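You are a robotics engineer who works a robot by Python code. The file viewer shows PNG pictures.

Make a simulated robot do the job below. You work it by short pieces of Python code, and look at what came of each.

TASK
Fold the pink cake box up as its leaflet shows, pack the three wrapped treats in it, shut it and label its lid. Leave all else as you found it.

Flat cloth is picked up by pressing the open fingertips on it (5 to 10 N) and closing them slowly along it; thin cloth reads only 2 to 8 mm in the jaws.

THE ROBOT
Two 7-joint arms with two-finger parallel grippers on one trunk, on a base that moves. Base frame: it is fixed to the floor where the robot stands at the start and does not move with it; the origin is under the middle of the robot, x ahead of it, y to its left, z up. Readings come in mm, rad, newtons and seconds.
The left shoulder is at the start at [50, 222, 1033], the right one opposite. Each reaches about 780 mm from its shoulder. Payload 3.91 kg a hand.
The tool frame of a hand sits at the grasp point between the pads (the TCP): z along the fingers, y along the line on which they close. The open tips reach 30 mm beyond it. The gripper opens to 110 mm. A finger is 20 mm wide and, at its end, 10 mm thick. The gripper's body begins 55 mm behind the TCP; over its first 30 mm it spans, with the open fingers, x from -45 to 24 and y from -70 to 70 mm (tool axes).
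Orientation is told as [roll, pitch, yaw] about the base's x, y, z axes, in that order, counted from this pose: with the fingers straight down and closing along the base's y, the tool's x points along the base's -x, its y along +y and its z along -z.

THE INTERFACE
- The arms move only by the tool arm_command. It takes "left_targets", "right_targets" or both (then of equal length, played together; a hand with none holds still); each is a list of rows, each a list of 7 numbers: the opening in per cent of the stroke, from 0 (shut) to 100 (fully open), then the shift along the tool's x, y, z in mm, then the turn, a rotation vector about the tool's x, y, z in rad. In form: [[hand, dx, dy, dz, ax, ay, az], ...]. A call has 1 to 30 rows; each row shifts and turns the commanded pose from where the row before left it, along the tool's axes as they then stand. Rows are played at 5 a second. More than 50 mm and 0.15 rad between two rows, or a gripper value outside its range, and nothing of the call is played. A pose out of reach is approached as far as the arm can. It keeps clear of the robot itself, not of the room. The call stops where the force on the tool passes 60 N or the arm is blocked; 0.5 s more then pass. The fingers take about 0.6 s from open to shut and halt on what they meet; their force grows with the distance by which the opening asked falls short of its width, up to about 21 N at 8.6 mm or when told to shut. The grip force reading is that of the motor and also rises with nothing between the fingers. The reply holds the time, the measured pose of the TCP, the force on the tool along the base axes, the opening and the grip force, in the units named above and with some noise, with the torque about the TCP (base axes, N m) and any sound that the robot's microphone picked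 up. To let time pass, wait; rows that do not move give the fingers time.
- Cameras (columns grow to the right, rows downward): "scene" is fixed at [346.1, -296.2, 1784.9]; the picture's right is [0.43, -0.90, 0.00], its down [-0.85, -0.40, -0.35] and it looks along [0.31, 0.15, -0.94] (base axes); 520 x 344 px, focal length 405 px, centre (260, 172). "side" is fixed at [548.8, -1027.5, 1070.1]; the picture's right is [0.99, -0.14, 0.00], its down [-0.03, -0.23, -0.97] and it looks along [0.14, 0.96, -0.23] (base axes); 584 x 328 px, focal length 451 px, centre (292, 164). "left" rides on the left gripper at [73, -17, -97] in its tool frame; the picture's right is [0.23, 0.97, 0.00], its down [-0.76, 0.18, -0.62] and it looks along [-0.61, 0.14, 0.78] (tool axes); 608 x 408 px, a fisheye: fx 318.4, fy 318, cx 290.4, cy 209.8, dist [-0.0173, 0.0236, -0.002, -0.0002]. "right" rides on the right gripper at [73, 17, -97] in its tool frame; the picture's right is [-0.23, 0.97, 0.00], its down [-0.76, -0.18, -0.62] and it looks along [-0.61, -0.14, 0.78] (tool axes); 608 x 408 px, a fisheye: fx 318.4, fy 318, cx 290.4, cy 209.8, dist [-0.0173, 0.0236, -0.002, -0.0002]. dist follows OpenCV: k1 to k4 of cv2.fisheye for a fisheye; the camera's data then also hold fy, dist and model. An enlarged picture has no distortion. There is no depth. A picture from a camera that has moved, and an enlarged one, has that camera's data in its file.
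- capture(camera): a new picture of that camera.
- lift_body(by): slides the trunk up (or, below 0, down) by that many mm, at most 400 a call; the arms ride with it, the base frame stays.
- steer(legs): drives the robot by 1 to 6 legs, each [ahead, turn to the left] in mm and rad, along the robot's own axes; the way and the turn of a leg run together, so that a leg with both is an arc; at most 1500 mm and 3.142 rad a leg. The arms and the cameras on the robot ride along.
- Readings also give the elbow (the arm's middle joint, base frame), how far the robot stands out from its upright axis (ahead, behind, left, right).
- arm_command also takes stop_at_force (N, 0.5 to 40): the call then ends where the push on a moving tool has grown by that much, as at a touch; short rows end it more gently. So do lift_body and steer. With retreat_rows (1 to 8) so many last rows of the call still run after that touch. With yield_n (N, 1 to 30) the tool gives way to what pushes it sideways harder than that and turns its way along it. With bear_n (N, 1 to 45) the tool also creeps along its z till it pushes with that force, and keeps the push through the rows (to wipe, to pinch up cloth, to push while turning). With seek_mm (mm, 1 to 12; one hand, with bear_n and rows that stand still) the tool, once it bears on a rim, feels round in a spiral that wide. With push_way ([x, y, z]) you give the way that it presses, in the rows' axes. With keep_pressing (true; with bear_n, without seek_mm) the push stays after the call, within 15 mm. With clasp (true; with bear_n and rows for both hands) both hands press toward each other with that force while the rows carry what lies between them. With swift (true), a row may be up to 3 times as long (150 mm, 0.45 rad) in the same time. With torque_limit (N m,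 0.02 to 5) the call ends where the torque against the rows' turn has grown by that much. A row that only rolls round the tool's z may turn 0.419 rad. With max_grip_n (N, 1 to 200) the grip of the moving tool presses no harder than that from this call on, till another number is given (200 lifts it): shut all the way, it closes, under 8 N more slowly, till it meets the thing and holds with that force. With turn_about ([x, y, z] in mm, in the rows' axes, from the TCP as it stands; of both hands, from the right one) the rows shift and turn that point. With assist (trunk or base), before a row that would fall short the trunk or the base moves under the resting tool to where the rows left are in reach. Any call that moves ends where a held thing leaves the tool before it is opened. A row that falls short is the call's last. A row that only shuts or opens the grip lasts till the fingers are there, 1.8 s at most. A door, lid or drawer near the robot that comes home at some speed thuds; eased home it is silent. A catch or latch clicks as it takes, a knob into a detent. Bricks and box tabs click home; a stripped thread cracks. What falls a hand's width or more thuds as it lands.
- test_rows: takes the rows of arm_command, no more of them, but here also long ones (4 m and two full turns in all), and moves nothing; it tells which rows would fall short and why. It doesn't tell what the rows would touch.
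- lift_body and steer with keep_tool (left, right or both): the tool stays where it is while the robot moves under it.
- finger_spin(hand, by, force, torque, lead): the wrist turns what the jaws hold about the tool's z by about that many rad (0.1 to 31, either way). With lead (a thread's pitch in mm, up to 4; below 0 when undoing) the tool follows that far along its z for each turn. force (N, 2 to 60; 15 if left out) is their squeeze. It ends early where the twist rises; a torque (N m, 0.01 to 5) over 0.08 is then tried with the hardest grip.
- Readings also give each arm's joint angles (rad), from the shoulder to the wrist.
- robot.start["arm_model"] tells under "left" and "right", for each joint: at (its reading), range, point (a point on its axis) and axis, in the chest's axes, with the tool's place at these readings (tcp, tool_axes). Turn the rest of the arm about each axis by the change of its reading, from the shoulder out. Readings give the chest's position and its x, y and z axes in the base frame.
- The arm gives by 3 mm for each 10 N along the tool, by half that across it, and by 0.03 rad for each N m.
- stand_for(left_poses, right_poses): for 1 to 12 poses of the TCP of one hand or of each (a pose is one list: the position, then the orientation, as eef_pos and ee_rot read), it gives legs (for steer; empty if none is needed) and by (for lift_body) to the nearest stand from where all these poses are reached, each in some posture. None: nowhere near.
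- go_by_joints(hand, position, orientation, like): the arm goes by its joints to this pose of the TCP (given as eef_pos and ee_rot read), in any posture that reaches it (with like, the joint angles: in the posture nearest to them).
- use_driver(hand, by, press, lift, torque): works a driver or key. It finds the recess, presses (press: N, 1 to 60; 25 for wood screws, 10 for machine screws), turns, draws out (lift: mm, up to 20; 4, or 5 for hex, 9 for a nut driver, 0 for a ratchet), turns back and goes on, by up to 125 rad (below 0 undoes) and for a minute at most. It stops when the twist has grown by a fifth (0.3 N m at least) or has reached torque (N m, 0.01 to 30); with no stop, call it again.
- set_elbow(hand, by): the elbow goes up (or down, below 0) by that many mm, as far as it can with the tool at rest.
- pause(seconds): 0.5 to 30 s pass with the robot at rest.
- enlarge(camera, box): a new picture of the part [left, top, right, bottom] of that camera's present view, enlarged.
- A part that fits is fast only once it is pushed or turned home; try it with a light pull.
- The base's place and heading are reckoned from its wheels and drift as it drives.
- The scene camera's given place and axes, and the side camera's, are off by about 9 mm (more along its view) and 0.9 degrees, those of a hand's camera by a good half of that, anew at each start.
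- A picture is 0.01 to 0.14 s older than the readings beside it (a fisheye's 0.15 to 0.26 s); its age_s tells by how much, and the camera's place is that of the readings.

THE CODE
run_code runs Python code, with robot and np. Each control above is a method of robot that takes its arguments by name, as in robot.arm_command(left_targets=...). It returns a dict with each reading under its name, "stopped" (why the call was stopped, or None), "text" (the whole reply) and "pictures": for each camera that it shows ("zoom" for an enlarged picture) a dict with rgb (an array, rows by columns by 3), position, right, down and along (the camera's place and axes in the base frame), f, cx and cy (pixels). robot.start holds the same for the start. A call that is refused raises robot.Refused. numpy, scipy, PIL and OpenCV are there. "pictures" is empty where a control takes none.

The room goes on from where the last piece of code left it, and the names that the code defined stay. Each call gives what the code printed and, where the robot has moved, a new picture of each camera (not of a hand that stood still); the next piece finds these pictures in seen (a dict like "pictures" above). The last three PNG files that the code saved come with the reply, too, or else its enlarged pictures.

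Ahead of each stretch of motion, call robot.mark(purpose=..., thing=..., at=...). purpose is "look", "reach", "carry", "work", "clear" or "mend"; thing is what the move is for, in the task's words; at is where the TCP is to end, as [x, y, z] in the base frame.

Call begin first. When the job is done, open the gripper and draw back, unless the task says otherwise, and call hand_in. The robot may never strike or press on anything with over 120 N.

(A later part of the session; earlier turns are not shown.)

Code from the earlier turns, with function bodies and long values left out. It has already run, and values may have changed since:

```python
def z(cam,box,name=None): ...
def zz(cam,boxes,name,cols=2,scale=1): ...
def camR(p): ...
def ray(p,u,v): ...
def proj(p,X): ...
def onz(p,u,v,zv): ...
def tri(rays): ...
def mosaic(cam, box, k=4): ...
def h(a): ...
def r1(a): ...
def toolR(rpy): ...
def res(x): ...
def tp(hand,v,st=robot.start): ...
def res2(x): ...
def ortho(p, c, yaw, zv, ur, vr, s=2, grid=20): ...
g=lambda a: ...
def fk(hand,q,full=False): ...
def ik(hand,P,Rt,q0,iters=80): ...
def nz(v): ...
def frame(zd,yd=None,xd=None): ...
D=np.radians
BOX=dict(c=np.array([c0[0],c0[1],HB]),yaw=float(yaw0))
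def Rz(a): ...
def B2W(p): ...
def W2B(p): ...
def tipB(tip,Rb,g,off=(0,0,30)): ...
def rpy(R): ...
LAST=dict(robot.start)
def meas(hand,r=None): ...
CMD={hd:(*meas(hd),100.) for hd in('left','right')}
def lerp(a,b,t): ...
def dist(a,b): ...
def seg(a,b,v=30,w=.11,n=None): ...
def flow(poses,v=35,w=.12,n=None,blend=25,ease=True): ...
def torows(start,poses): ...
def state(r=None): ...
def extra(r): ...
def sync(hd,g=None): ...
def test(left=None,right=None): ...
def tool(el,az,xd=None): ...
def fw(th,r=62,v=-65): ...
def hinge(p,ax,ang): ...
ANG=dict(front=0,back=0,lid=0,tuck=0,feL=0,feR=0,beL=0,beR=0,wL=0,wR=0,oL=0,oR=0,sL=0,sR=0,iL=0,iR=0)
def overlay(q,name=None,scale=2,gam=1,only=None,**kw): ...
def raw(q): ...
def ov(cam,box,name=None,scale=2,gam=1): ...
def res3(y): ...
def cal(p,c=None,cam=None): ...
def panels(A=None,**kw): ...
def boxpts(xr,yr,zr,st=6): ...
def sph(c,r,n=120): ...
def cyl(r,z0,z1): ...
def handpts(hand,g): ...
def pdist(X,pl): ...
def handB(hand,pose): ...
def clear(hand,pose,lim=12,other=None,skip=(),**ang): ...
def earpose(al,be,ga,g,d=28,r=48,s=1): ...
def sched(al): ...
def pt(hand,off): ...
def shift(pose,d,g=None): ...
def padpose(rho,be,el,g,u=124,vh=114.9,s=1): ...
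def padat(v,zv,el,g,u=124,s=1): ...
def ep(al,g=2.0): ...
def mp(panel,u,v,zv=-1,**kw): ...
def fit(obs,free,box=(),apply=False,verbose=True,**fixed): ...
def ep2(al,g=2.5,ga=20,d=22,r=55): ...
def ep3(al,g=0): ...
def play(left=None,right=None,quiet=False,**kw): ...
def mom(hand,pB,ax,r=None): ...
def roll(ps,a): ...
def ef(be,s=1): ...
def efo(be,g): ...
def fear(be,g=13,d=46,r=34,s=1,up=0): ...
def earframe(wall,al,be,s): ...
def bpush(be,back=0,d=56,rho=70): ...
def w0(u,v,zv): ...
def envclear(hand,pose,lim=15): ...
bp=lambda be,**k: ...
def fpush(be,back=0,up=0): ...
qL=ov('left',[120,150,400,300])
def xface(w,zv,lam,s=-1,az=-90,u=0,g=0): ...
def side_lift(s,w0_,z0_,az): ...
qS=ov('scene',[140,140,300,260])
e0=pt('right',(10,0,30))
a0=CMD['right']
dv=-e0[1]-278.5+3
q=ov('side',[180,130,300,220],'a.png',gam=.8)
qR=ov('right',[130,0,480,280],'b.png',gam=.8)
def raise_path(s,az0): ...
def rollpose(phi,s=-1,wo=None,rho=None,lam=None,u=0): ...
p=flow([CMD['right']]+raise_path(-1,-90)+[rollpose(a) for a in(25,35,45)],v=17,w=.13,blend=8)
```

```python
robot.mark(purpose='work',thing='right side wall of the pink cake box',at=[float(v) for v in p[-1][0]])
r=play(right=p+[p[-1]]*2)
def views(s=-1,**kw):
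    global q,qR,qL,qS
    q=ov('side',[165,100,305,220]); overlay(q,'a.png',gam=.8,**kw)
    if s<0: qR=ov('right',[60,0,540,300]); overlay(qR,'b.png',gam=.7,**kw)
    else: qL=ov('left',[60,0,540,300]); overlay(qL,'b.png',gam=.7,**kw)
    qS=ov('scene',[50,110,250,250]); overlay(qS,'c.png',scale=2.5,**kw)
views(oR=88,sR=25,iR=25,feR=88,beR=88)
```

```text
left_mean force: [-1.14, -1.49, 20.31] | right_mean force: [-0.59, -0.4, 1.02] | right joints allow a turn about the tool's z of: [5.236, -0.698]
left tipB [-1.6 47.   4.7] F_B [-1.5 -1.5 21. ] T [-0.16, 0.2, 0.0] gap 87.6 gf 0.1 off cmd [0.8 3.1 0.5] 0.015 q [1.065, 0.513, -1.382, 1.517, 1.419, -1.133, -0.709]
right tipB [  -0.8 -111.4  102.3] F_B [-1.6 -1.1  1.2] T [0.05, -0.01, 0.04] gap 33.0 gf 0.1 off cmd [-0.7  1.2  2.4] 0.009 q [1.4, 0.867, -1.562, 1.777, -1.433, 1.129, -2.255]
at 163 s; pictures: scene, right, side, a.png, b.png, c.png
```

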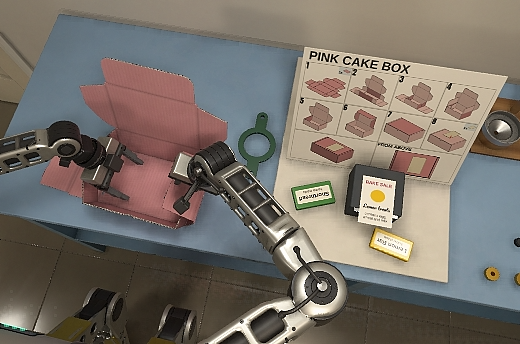

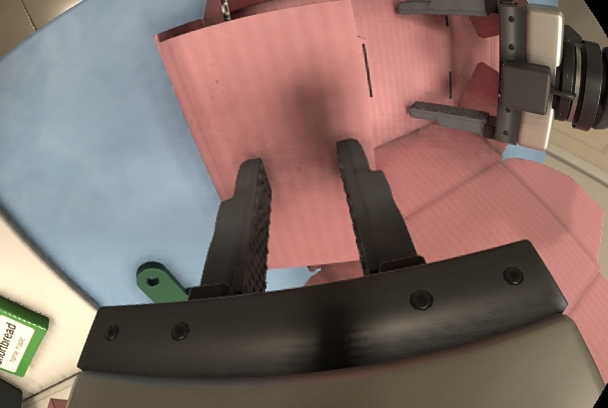

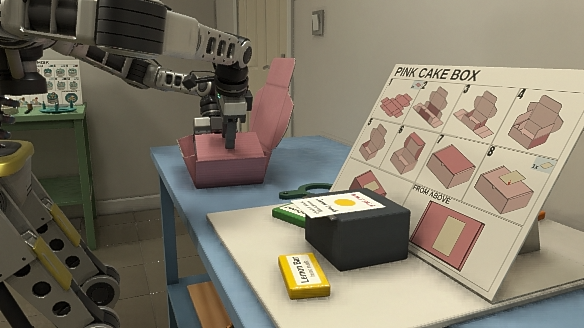

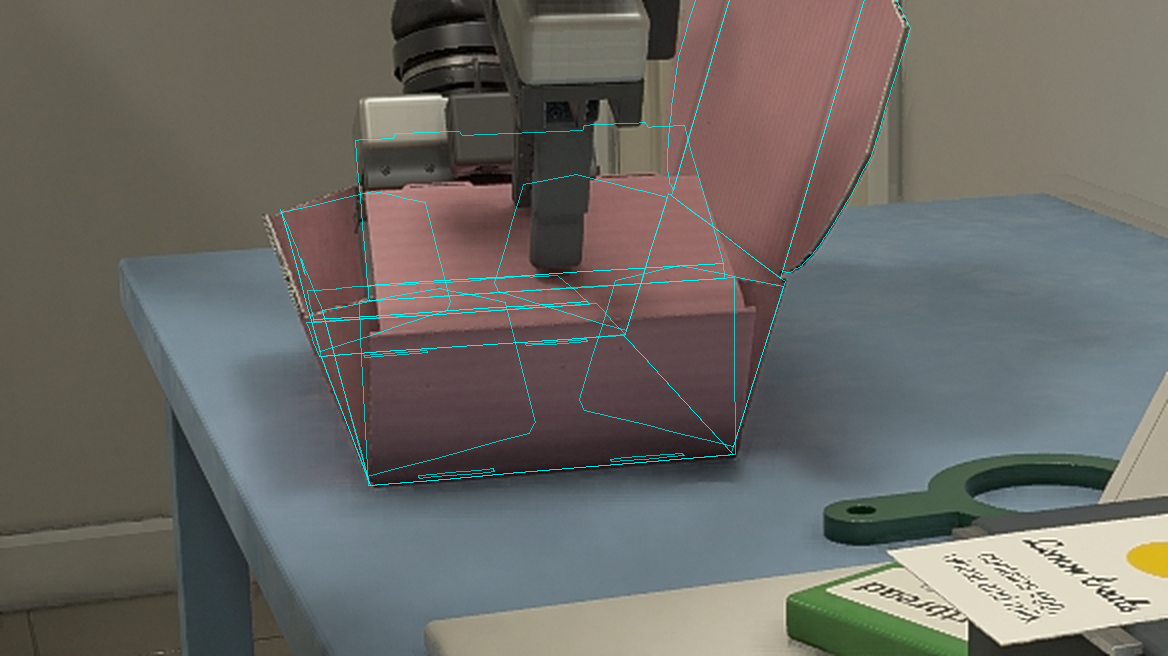

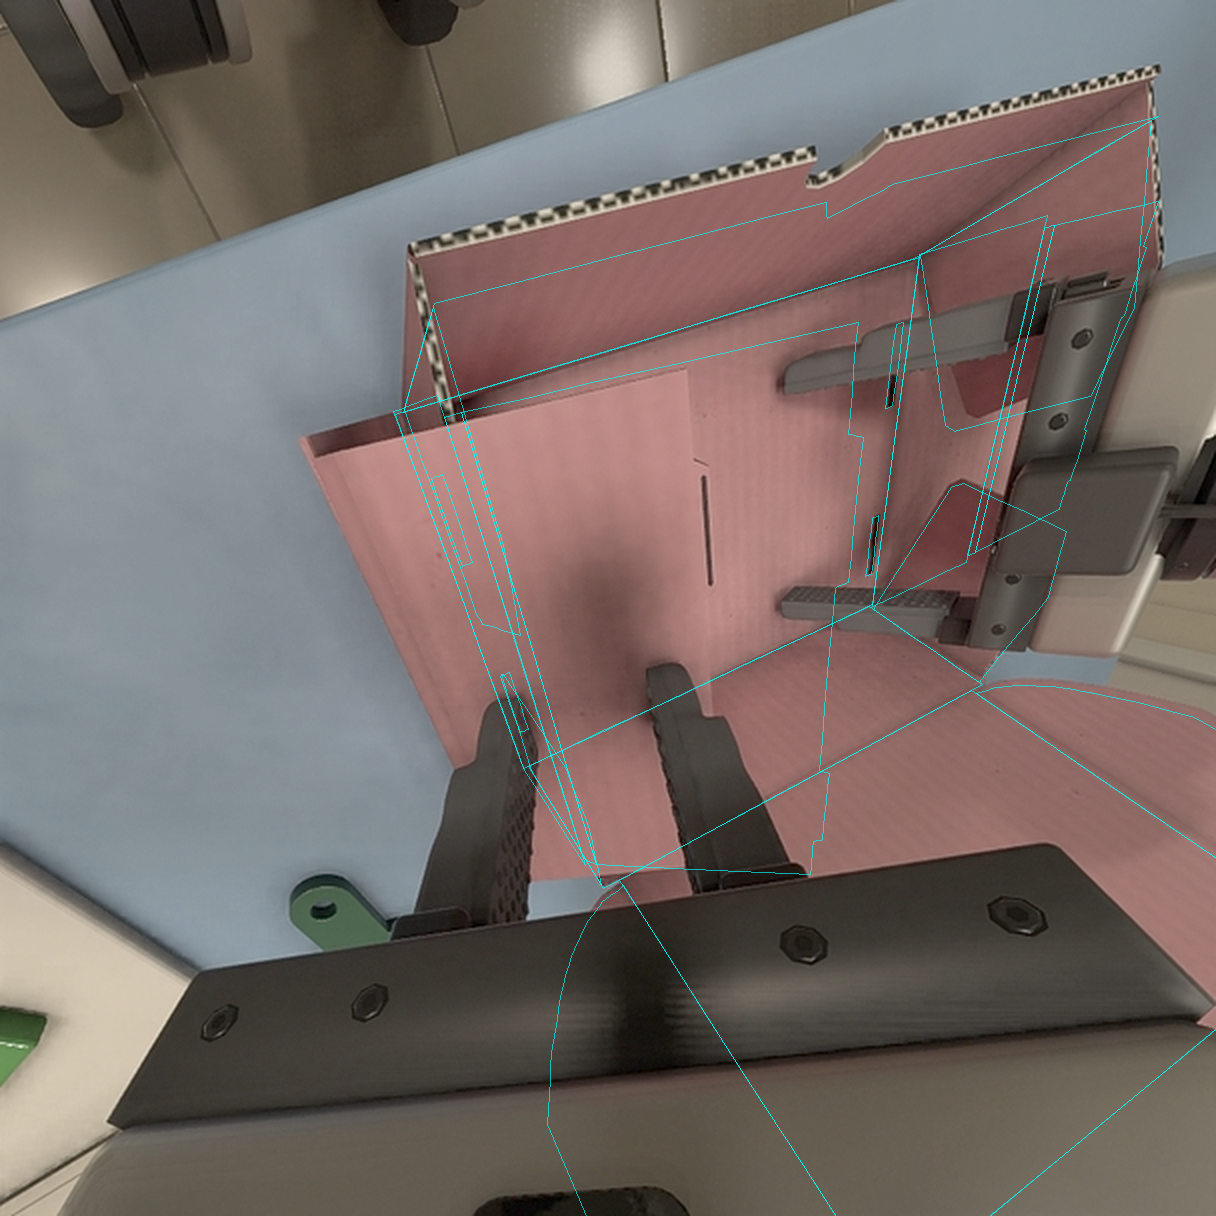

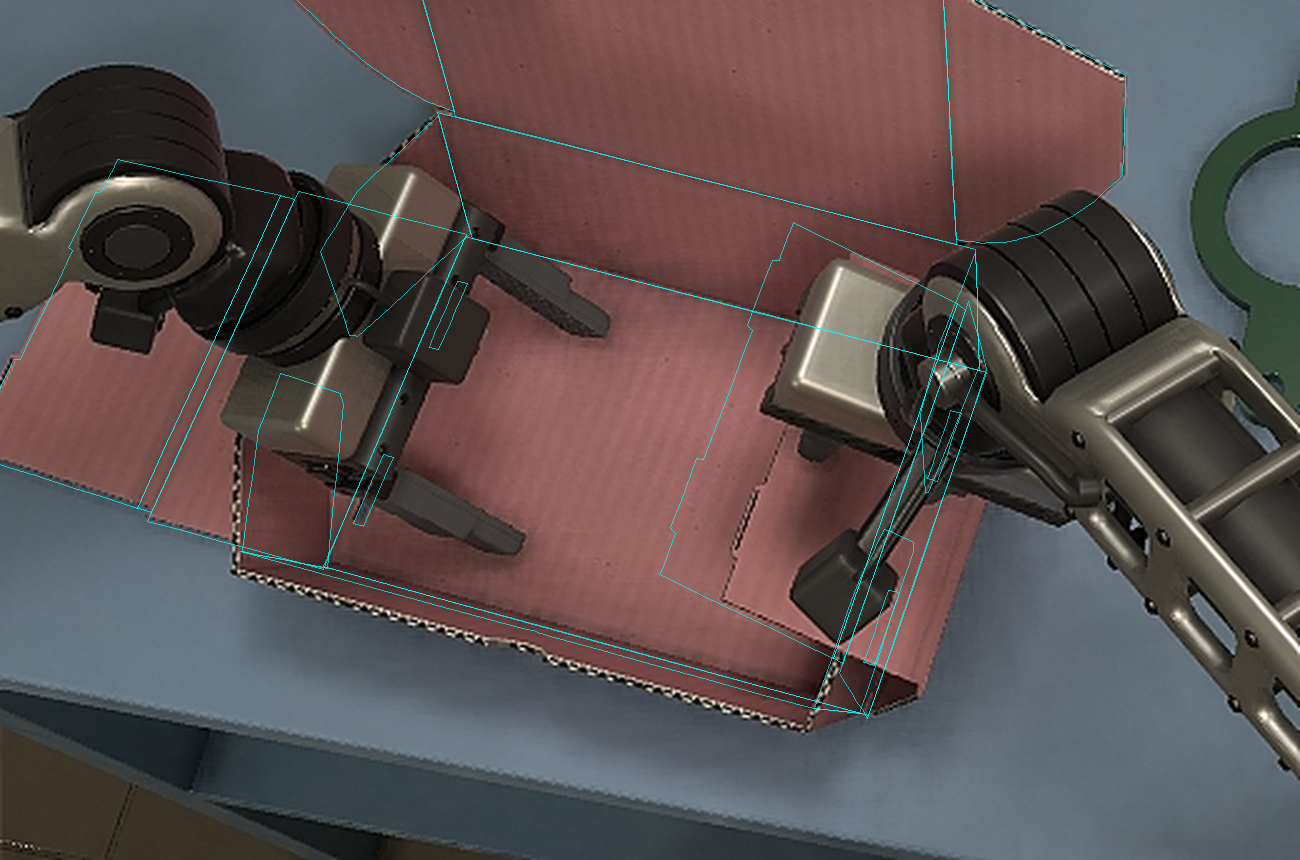

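```python
o=fit([(qR,(300,437),2,'oR',(-78,-197,-2)),(qR,(686,370),2,'iR',(-71,-279.5,-2)),(qR,(413,247),2,'front',(-154.5,-115.5)),(qR,(1157,70),2,'front',(-154.5,115.5)),(q,(371,335),2,'oR',(-78,-197,-2)),(q,(755,308),2,'oR',(78,-197,-2)),(q,(369,190),2,'iR',(-71,-279.5,-2)),(qS,(724,598),2.5,'iR',(-71,-279.5,-2)),(qS,(921,697),2.5,'oR',(-78,-197,-2)),(qR,(316,459),2,'iR',(-74,-203.5,-2))],dict(oR=70,sR=45,iR=45,front=72))
A1={k:float(v) for k,v in o.items()}
for pn,m in(('oR',(0,-197)),('iR',(0,-203.5)),('iR',(0,-279.5))): print(pn,mp(pn,*m,zv=-2.2,**A1))
gp=LAST['right_finger_gap']/2
print('inner back',pt('right',(0,gp+9,30)),'inner pad',pt('right',(0,gp,30)),'outer pad',pt('right',(0,-gp,30)))
```

```text
{'oR': 65.8, 'sR': 36.7, 'iR': 46.9, 'front': 71.2} res mm [ 0.2 -0.1 -0.3  0.   0.1 -0.6  3.   0.4 -1.3  0.2 -1.1  0.6 -2.7  0.2  2.1  2.2 -0.7  0.9  1.1 -0.9]
oR [   0.    -151.015   69.759]
iR [   0.    -149.134   77.59 ]
iR [  0.    -84.044 116.084]
inner back [ -0.941 -88.207 112.968] inner pad [ -0.885 -96.376 109.192] outer pad [  -0.678 -126.33    95.345]
at 163 s; pictures: none, as the robot has not moved
```

```python
sync('right',30)
def two(pi,po,s=-1,u=0):
    "pose from the tip edges (w,z) of the inner and the outer pad"
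    pi,po=np.array(pi,float),np.array(po,float); dlt=po-pi; gap=np.linalg.norm(dlt); l=np.arctan2(-dlt[1],dlt[0])
    return tipB((u,s*pi[0],pi[1]),frame((0,-s*np.sin(l),-np.cos(l)),yd=(0,1,0)),gap/1.1,(0,-s*gap/2,30))
def rp(ph,s=-1): return rollpose(ph,s=s,wo=np.interp(ph,[90,170,180],[120.5,120,119.5]),rho=np.interp(ph,[90,150,180],[46,49,52]),lam=np.interp(ph,[90,110,150,172,180],[31,26,12,2,0]))
pA=seg(CMD['right'],two((96,109),(168,76)),n=3)+seg(two((96,109),(168,76)),two((95,107),(160,56)),n=3)
pB=flow([pA[-1],two((88,104),(140,58)),two((73,95),(121,58))]+[rp(a) for a in(90,100,110,120)],v=10,w=.1,blend=6)
test(None,pA+pB); print(len(pB))
robot.mark(purpose='work',thing='roll the right inner wall of the pink cake box over the ears',at=[float(v) for v in pB[-1][0]])
r=play(right=pA+pB+[pB[-1]]*2)
views(oR=88,sR=60,iR=60,feR=90,beR=90,front=73)
```

```text
right 14 every row is in reach
8
left_mean force: [2.24, -2.06, 18.94] | right_mean force: [-5.09, 7.92, 32.88] | right joints allow a turn about the tool's z of: [5.236, -0.698]
left tipB [-1.6 46.9  4.7] F_B [ 2.3 -2.7 19.6] T [-0.18, 0.3, -0.03] gap 87.6 gf 0.1 off cmd [0.7 3.2 0.4] 0.011 q [1.061, 0.51, -1.382, 1.508, 1.422, -1.129, -0.716]
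right tipB [  0.4 -87.7  65.9] F_B [-3.4  9.  33. ] T [1.3, 0.48, 0.09] gap 58.6 gf 12.5 off cmd [-0.   6.4 16.6] 0.069 q [1.323, 0.803, -1.583, 1.737, -1.501, 1.03, -2.239]
at 166 s; pictures: scene, right, side, a.png, b.png, c.png
```

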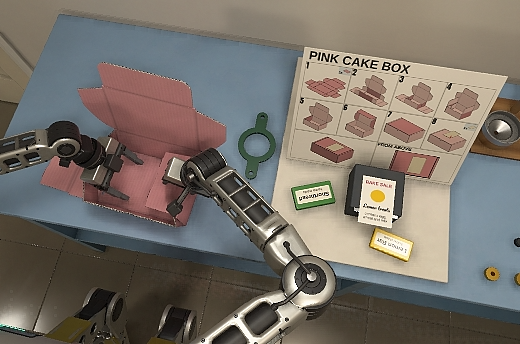

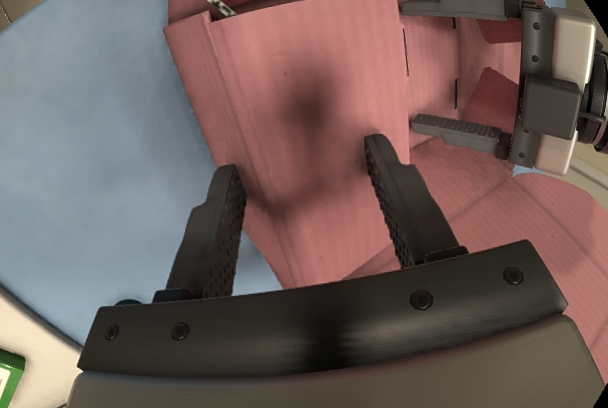

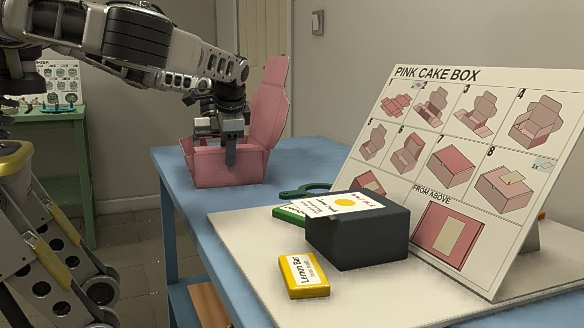

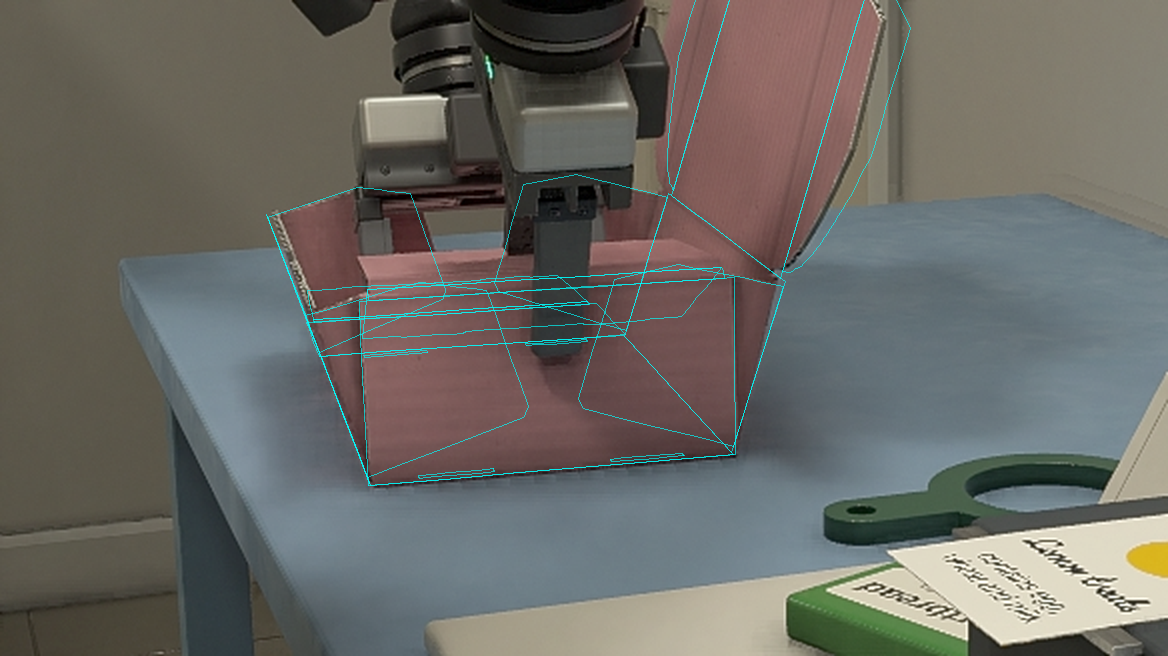

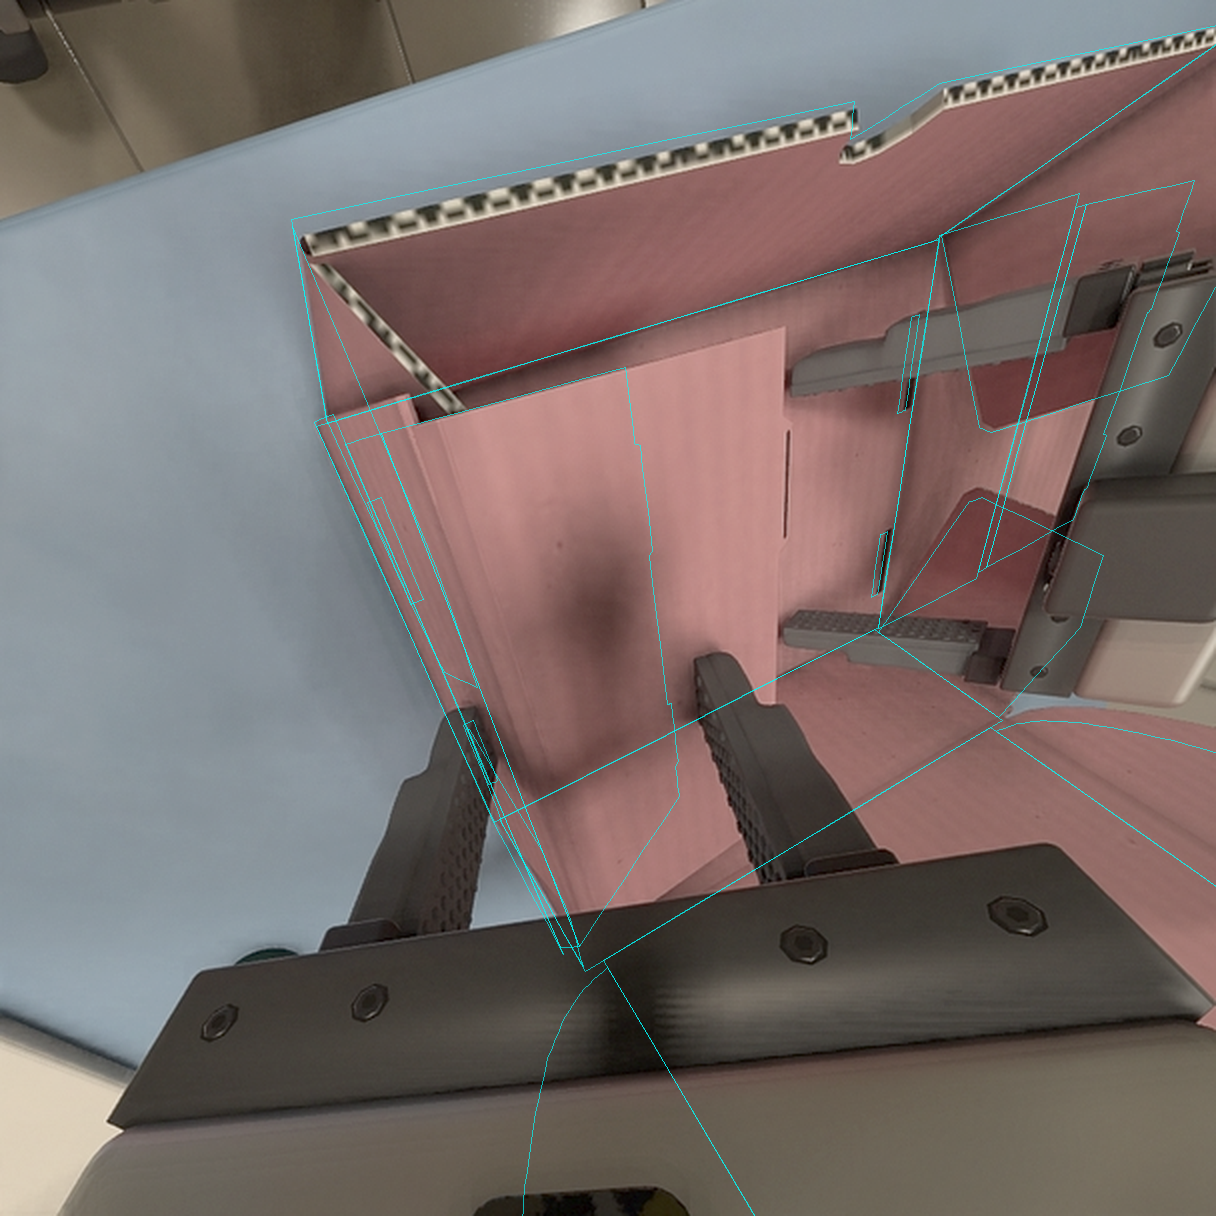

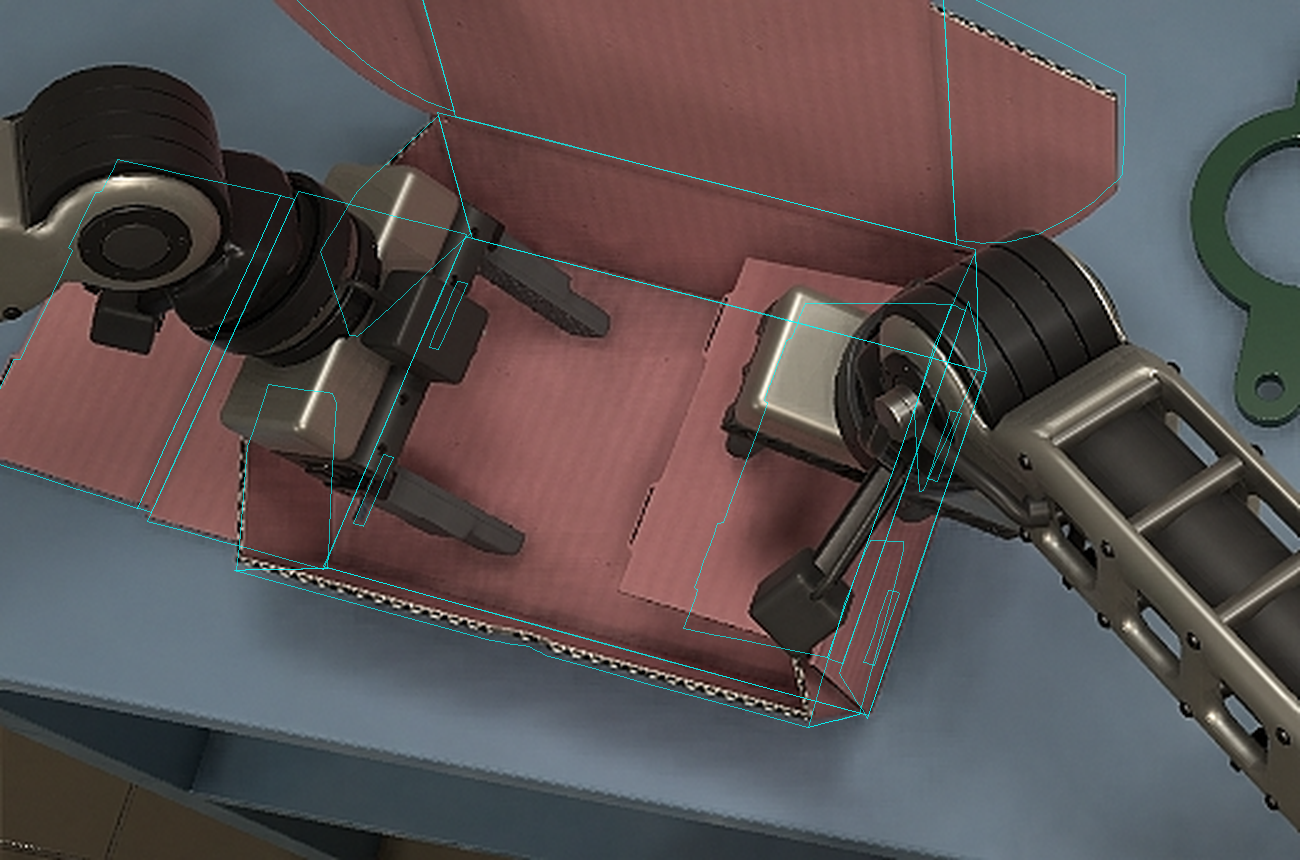

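```python
tgt=two((88,105),(124,64))
p=flow([CMD['right'],two((78,92),(123,60)),tgt],v=10,w=.1,blend=6); test(None,p)
robot.mark(purpose='mend',thing='free the right ears of the pink cake box',at=[float(v) for v in tgt[0]])
r=play(right=p+[p[-1]]*3)
views(oR=88,sR=28,iR=28,feR=89,beR=89,front=73)
```

```text
right 6 every row is in reach
left_mean force: [0.04, -1.37, 19.97] | right_mean force: [0.17, -1.31, 0.13] | right joints allow a turn about the tool's z of: [6.283, -0.349]
left tipB [-1.6 46.9  4.7] F_B [-0.5 -1.5 19.4] T [-0.18, 0.19, -0.01] gap 87.6 gf 0.0 off cmd [0.8 3.1 0.5] 0.012 q [1.061, 0.513, -1.384, 1.515, 1.417, -1.129, -0.71]
right tipB [  -0.7 -106.8   83.6] F_B [ 0.4 -2.5  0.1] T [-0.07, -0.02, 0.02] gap 54.4 gf 0.7 off cmd [-0.8 -0.8 -0.9] 0.003 q [1.107, 0.979, -1.408, 1.688, -1.077, 0.878, -2.733]
at 169 s; pictures: scene, right, side, a.png, b.png, c.png
```

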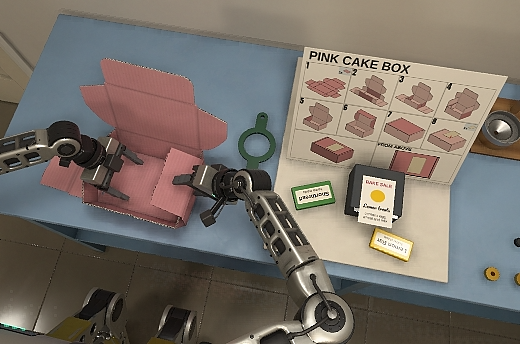

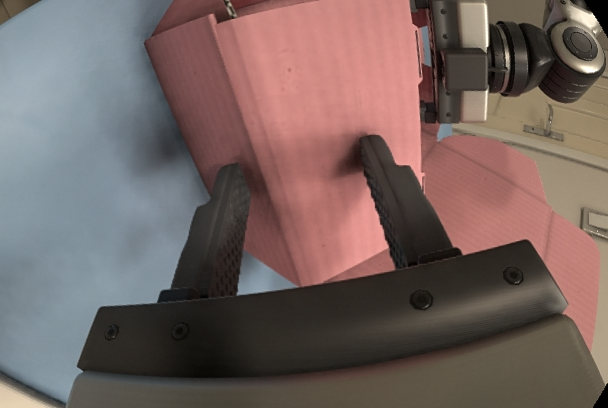

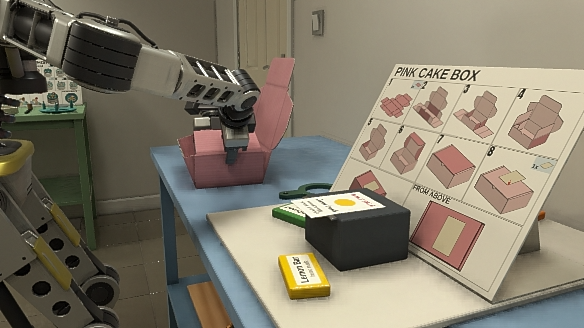

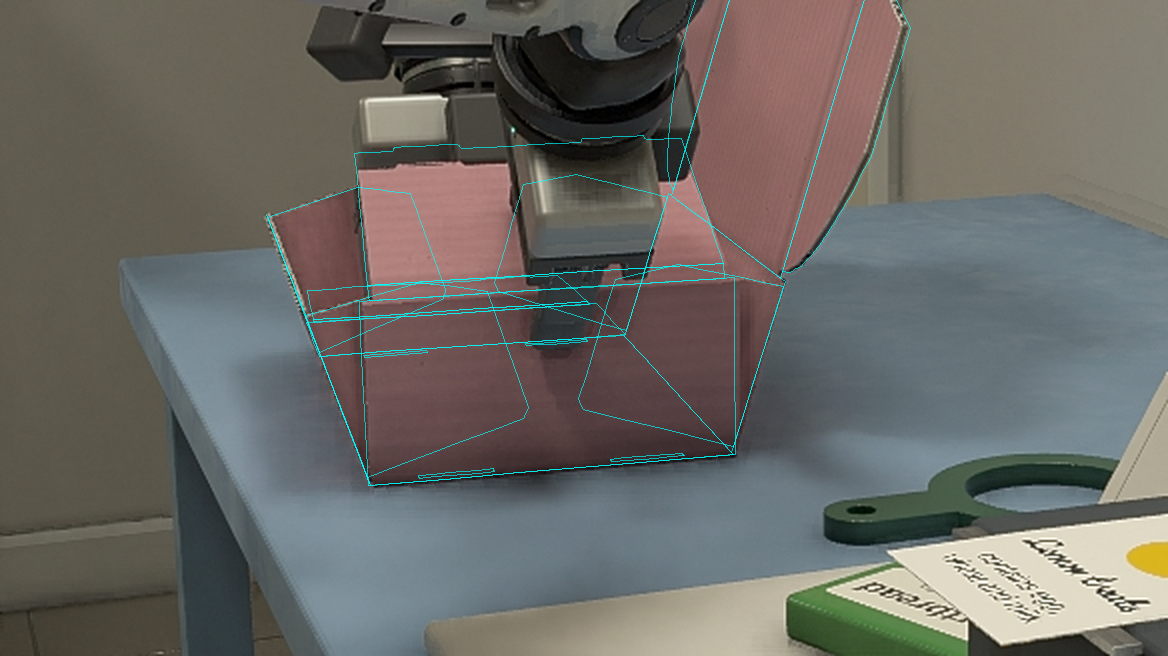

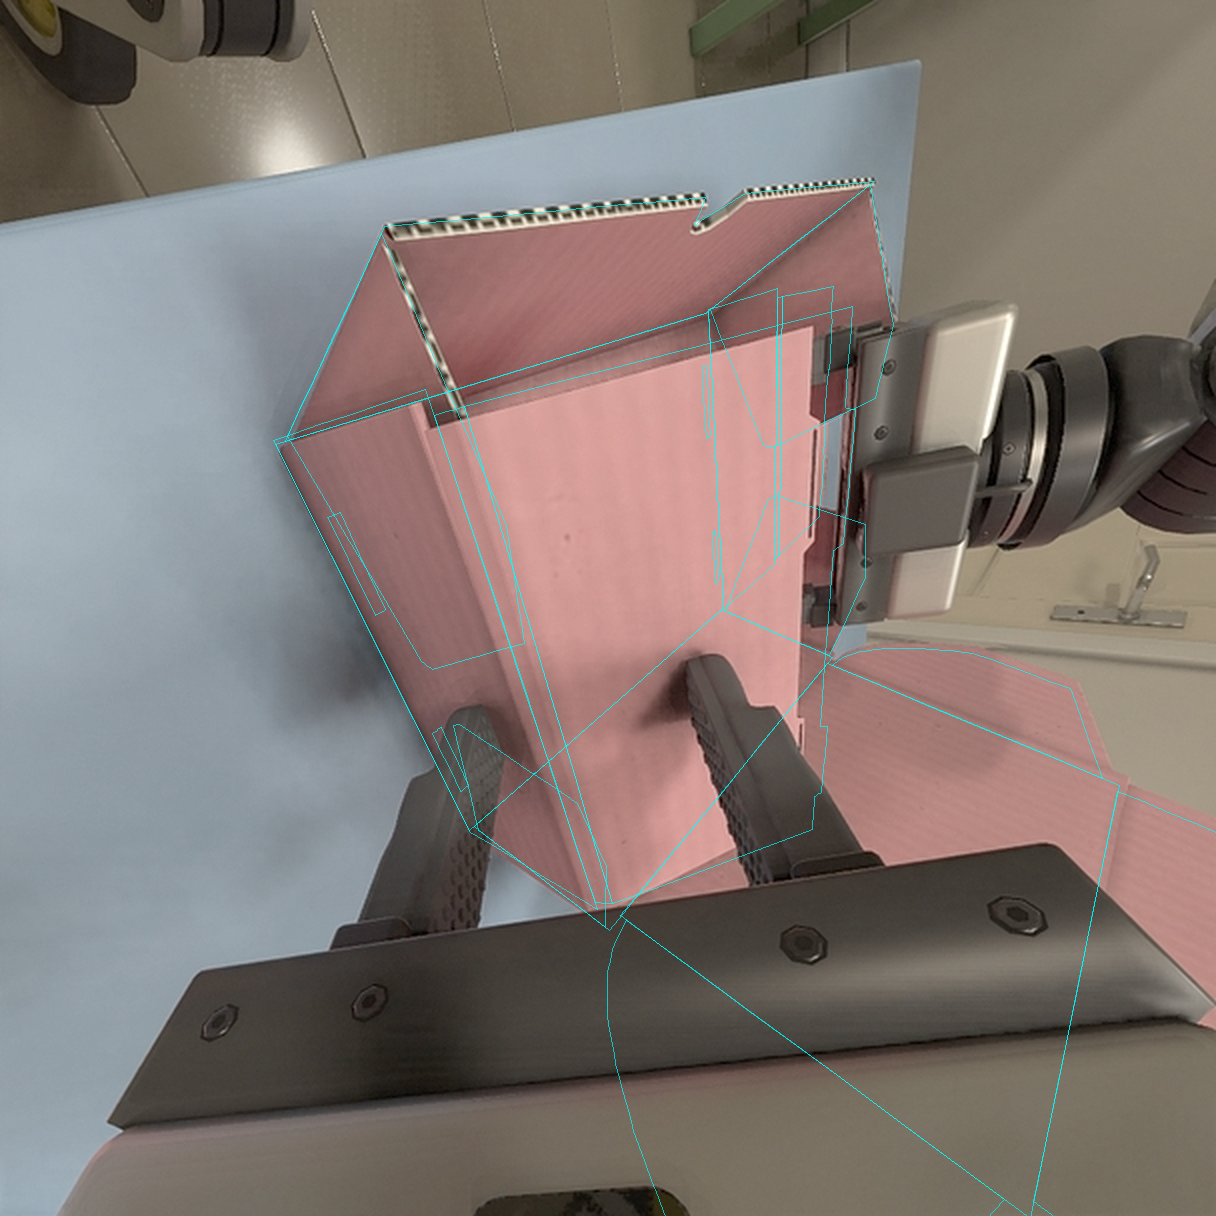

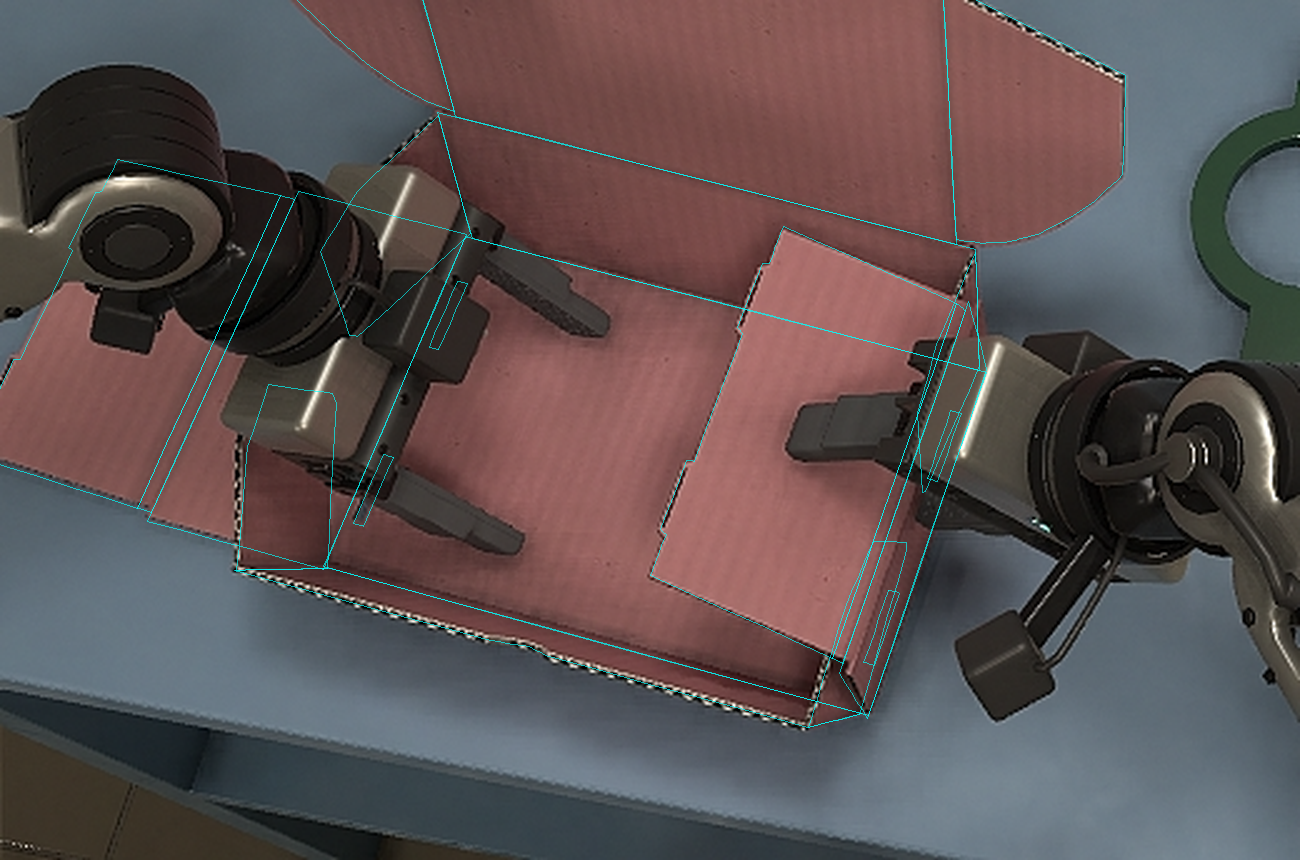

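```python
ANG.update(front=73,back=71.5,oR=88,sR=30,iR=30,feR=89,beR=89)
p=flow([CMD['right'],two((82,97),(122.5,61)),two((78,89),(121.5,58)),two((77,83),(121.5,56))],v=5,w=.05,blend=4)
robot.mark(purpose='work',thing='right inner wall of the pink cake box',at=[float(v) for v in p[-1][0]])
r=play(right=p+[p[-1]]*2,stop_at_force=6)
views(oR=89,sR=40,iR=45)
qL=ov('left',[0,0,608,330]); overlay(qL,'a.png',gam=.7);
```

```text
right joints allow a turn about the tool's z of: [5.934, -0.524] | stopped in row 8 (right hand): the force on the tool changed by as much as was asked; the commanded pose now lies on the row's line, as far along as the tool got
STOPPED stopped in row 8 (right hand): the force on the tool changed by as much as was asked; the commanded pose now lies on the row's line, as far along as the tool got 
left tipB [-1.5 47.   4.7] F_B [ 0.8 -2.  20.4] T [-0.14, 0.21, -0.05] gap 87.6 gf 0.1 off cmd [0.8 3.2 0.5] 0.012 q [1.059, 0.511, -1.384, 1.513, 1.417, -1.129, -0.712]
right tipB [ -1.4 -99.2  77.8] F_B [-1.8 -0.7  3.6] T [0.1, 0.06, 0.03] gap 52.3 gf 0.7 off cmd [0. 0. 0.] 0.0 q [1.244, 0.906, -1.51, 1.737, -1.332, 0.946, -2.438]
at 171 s; pictures: scene, right, side, b.png, c.png, a.png
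```

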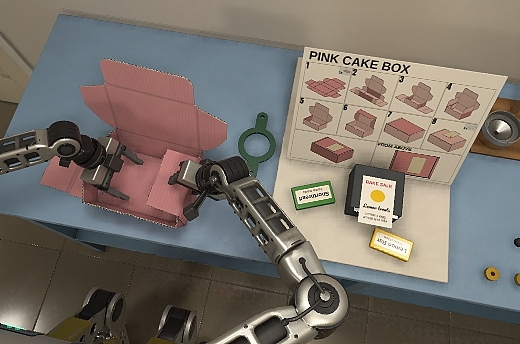

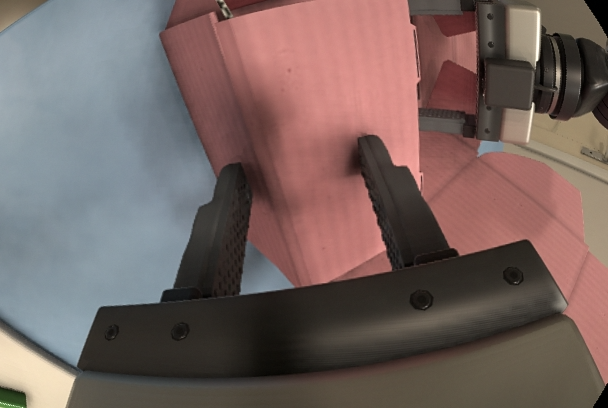

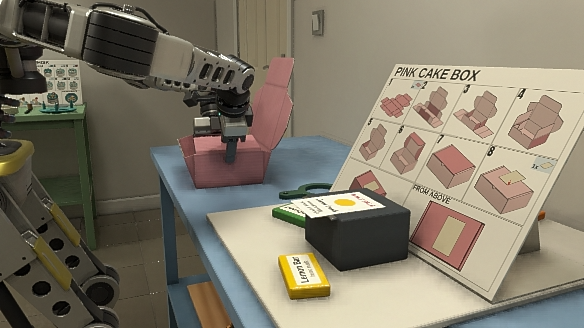

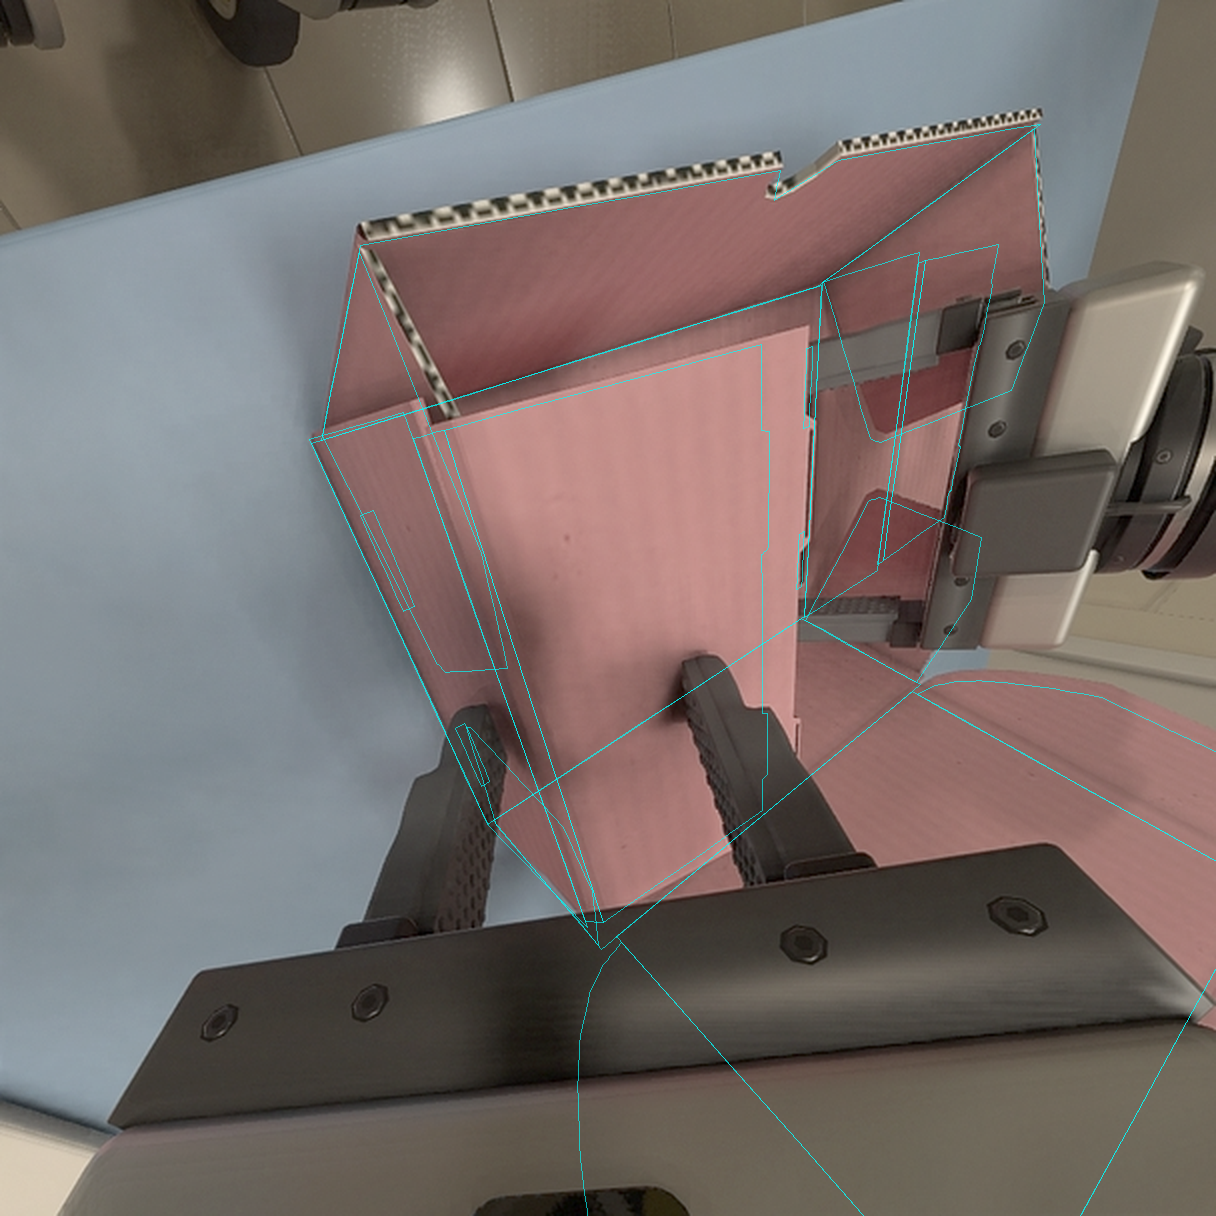

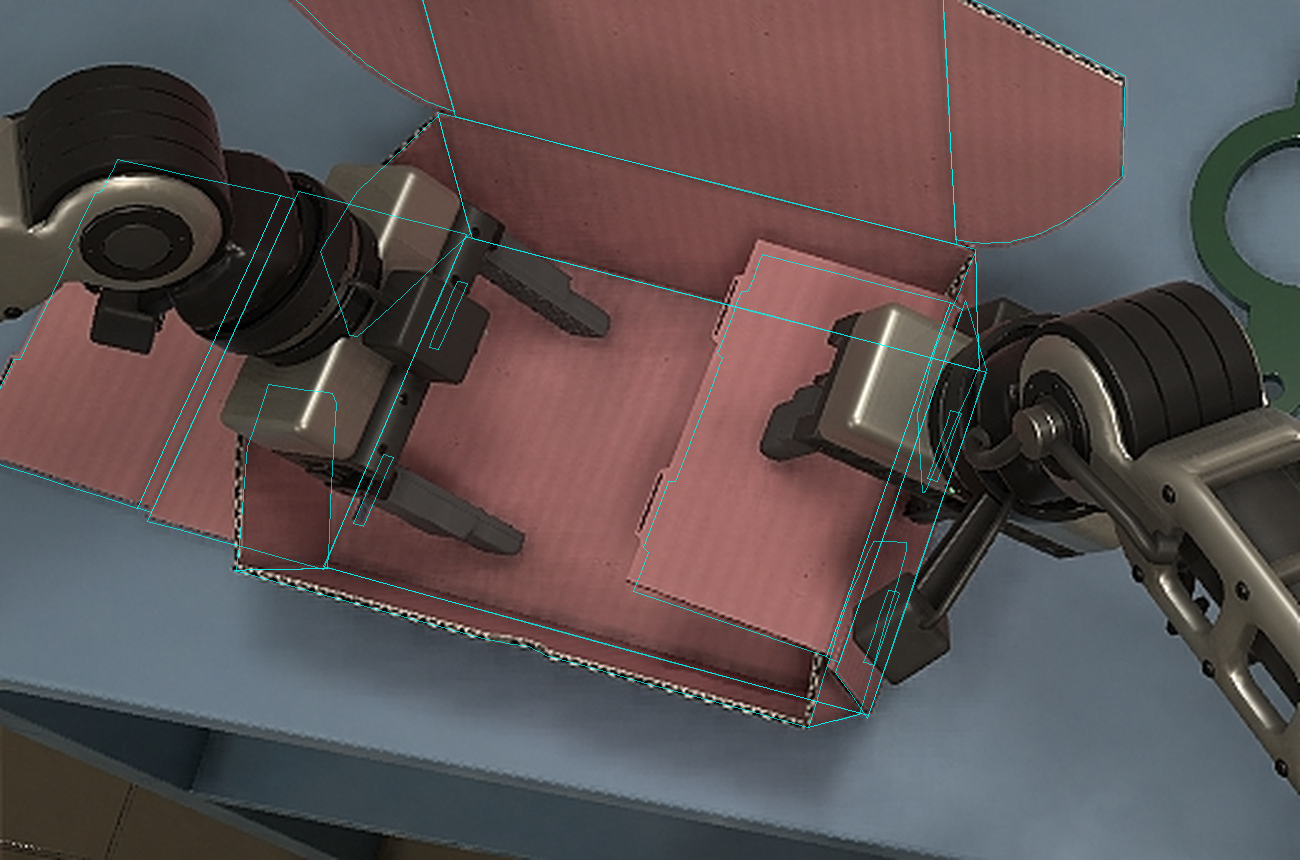

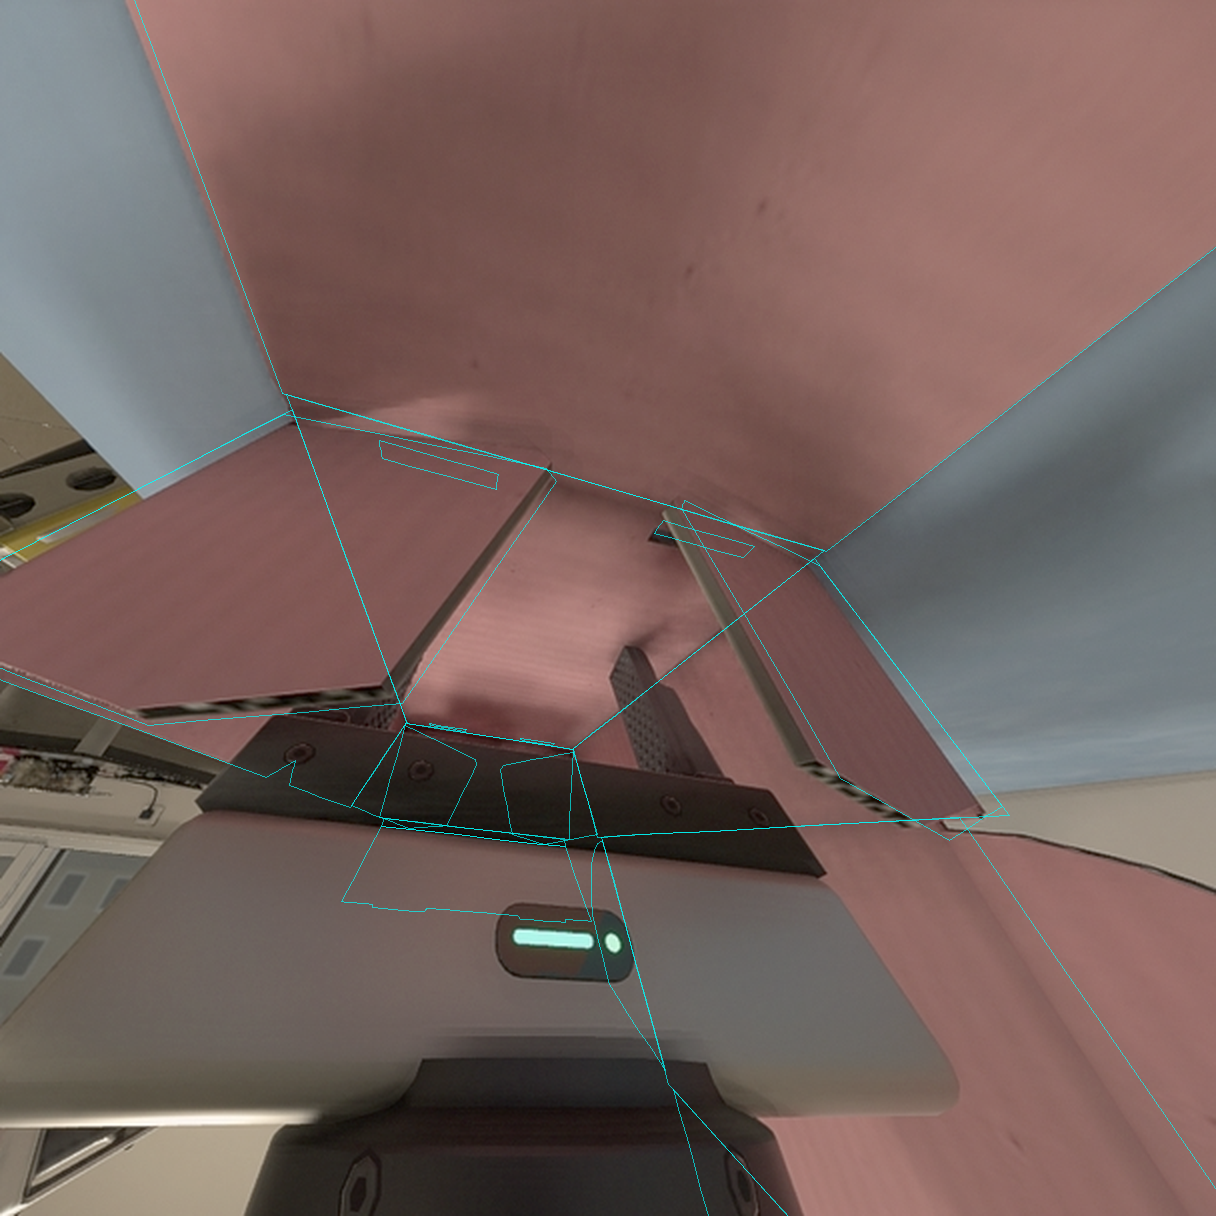

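```python
import inspect
state()
ov('side',[165,100,305,220],'a.png',gam=.8)
ov('scene',[50,110,250,250],'b.png',scale=2.5)
ov('right',[60,0,540,300],'c.png',gam=.7)
```

```text
left tipB [-1.5 47.   4.7] F_B [ 0.8 -2.  20.4] T [-0.14, 0.21, -0.05] gap 87.6 gf 0.1 off cmd [0.8 3.2 0.5] 0.012 q [1.059, 0.511, -1.384, 1.513, 1.417, -1.129, -0.712]
right tipB [ -1.4 -99.2  77.8] F_B [-1.8 -0.7  3.6] T [0.1, 0.06, 0.03] gap 52.3 gf 0.7 off cmd [0. 0. 0.] 0.0 q [1.244, 0.906, -1.51, 1.737, -1.332, 0.946, -2.438]
at 171 s; pictures: a.png, b.png, c.png
```

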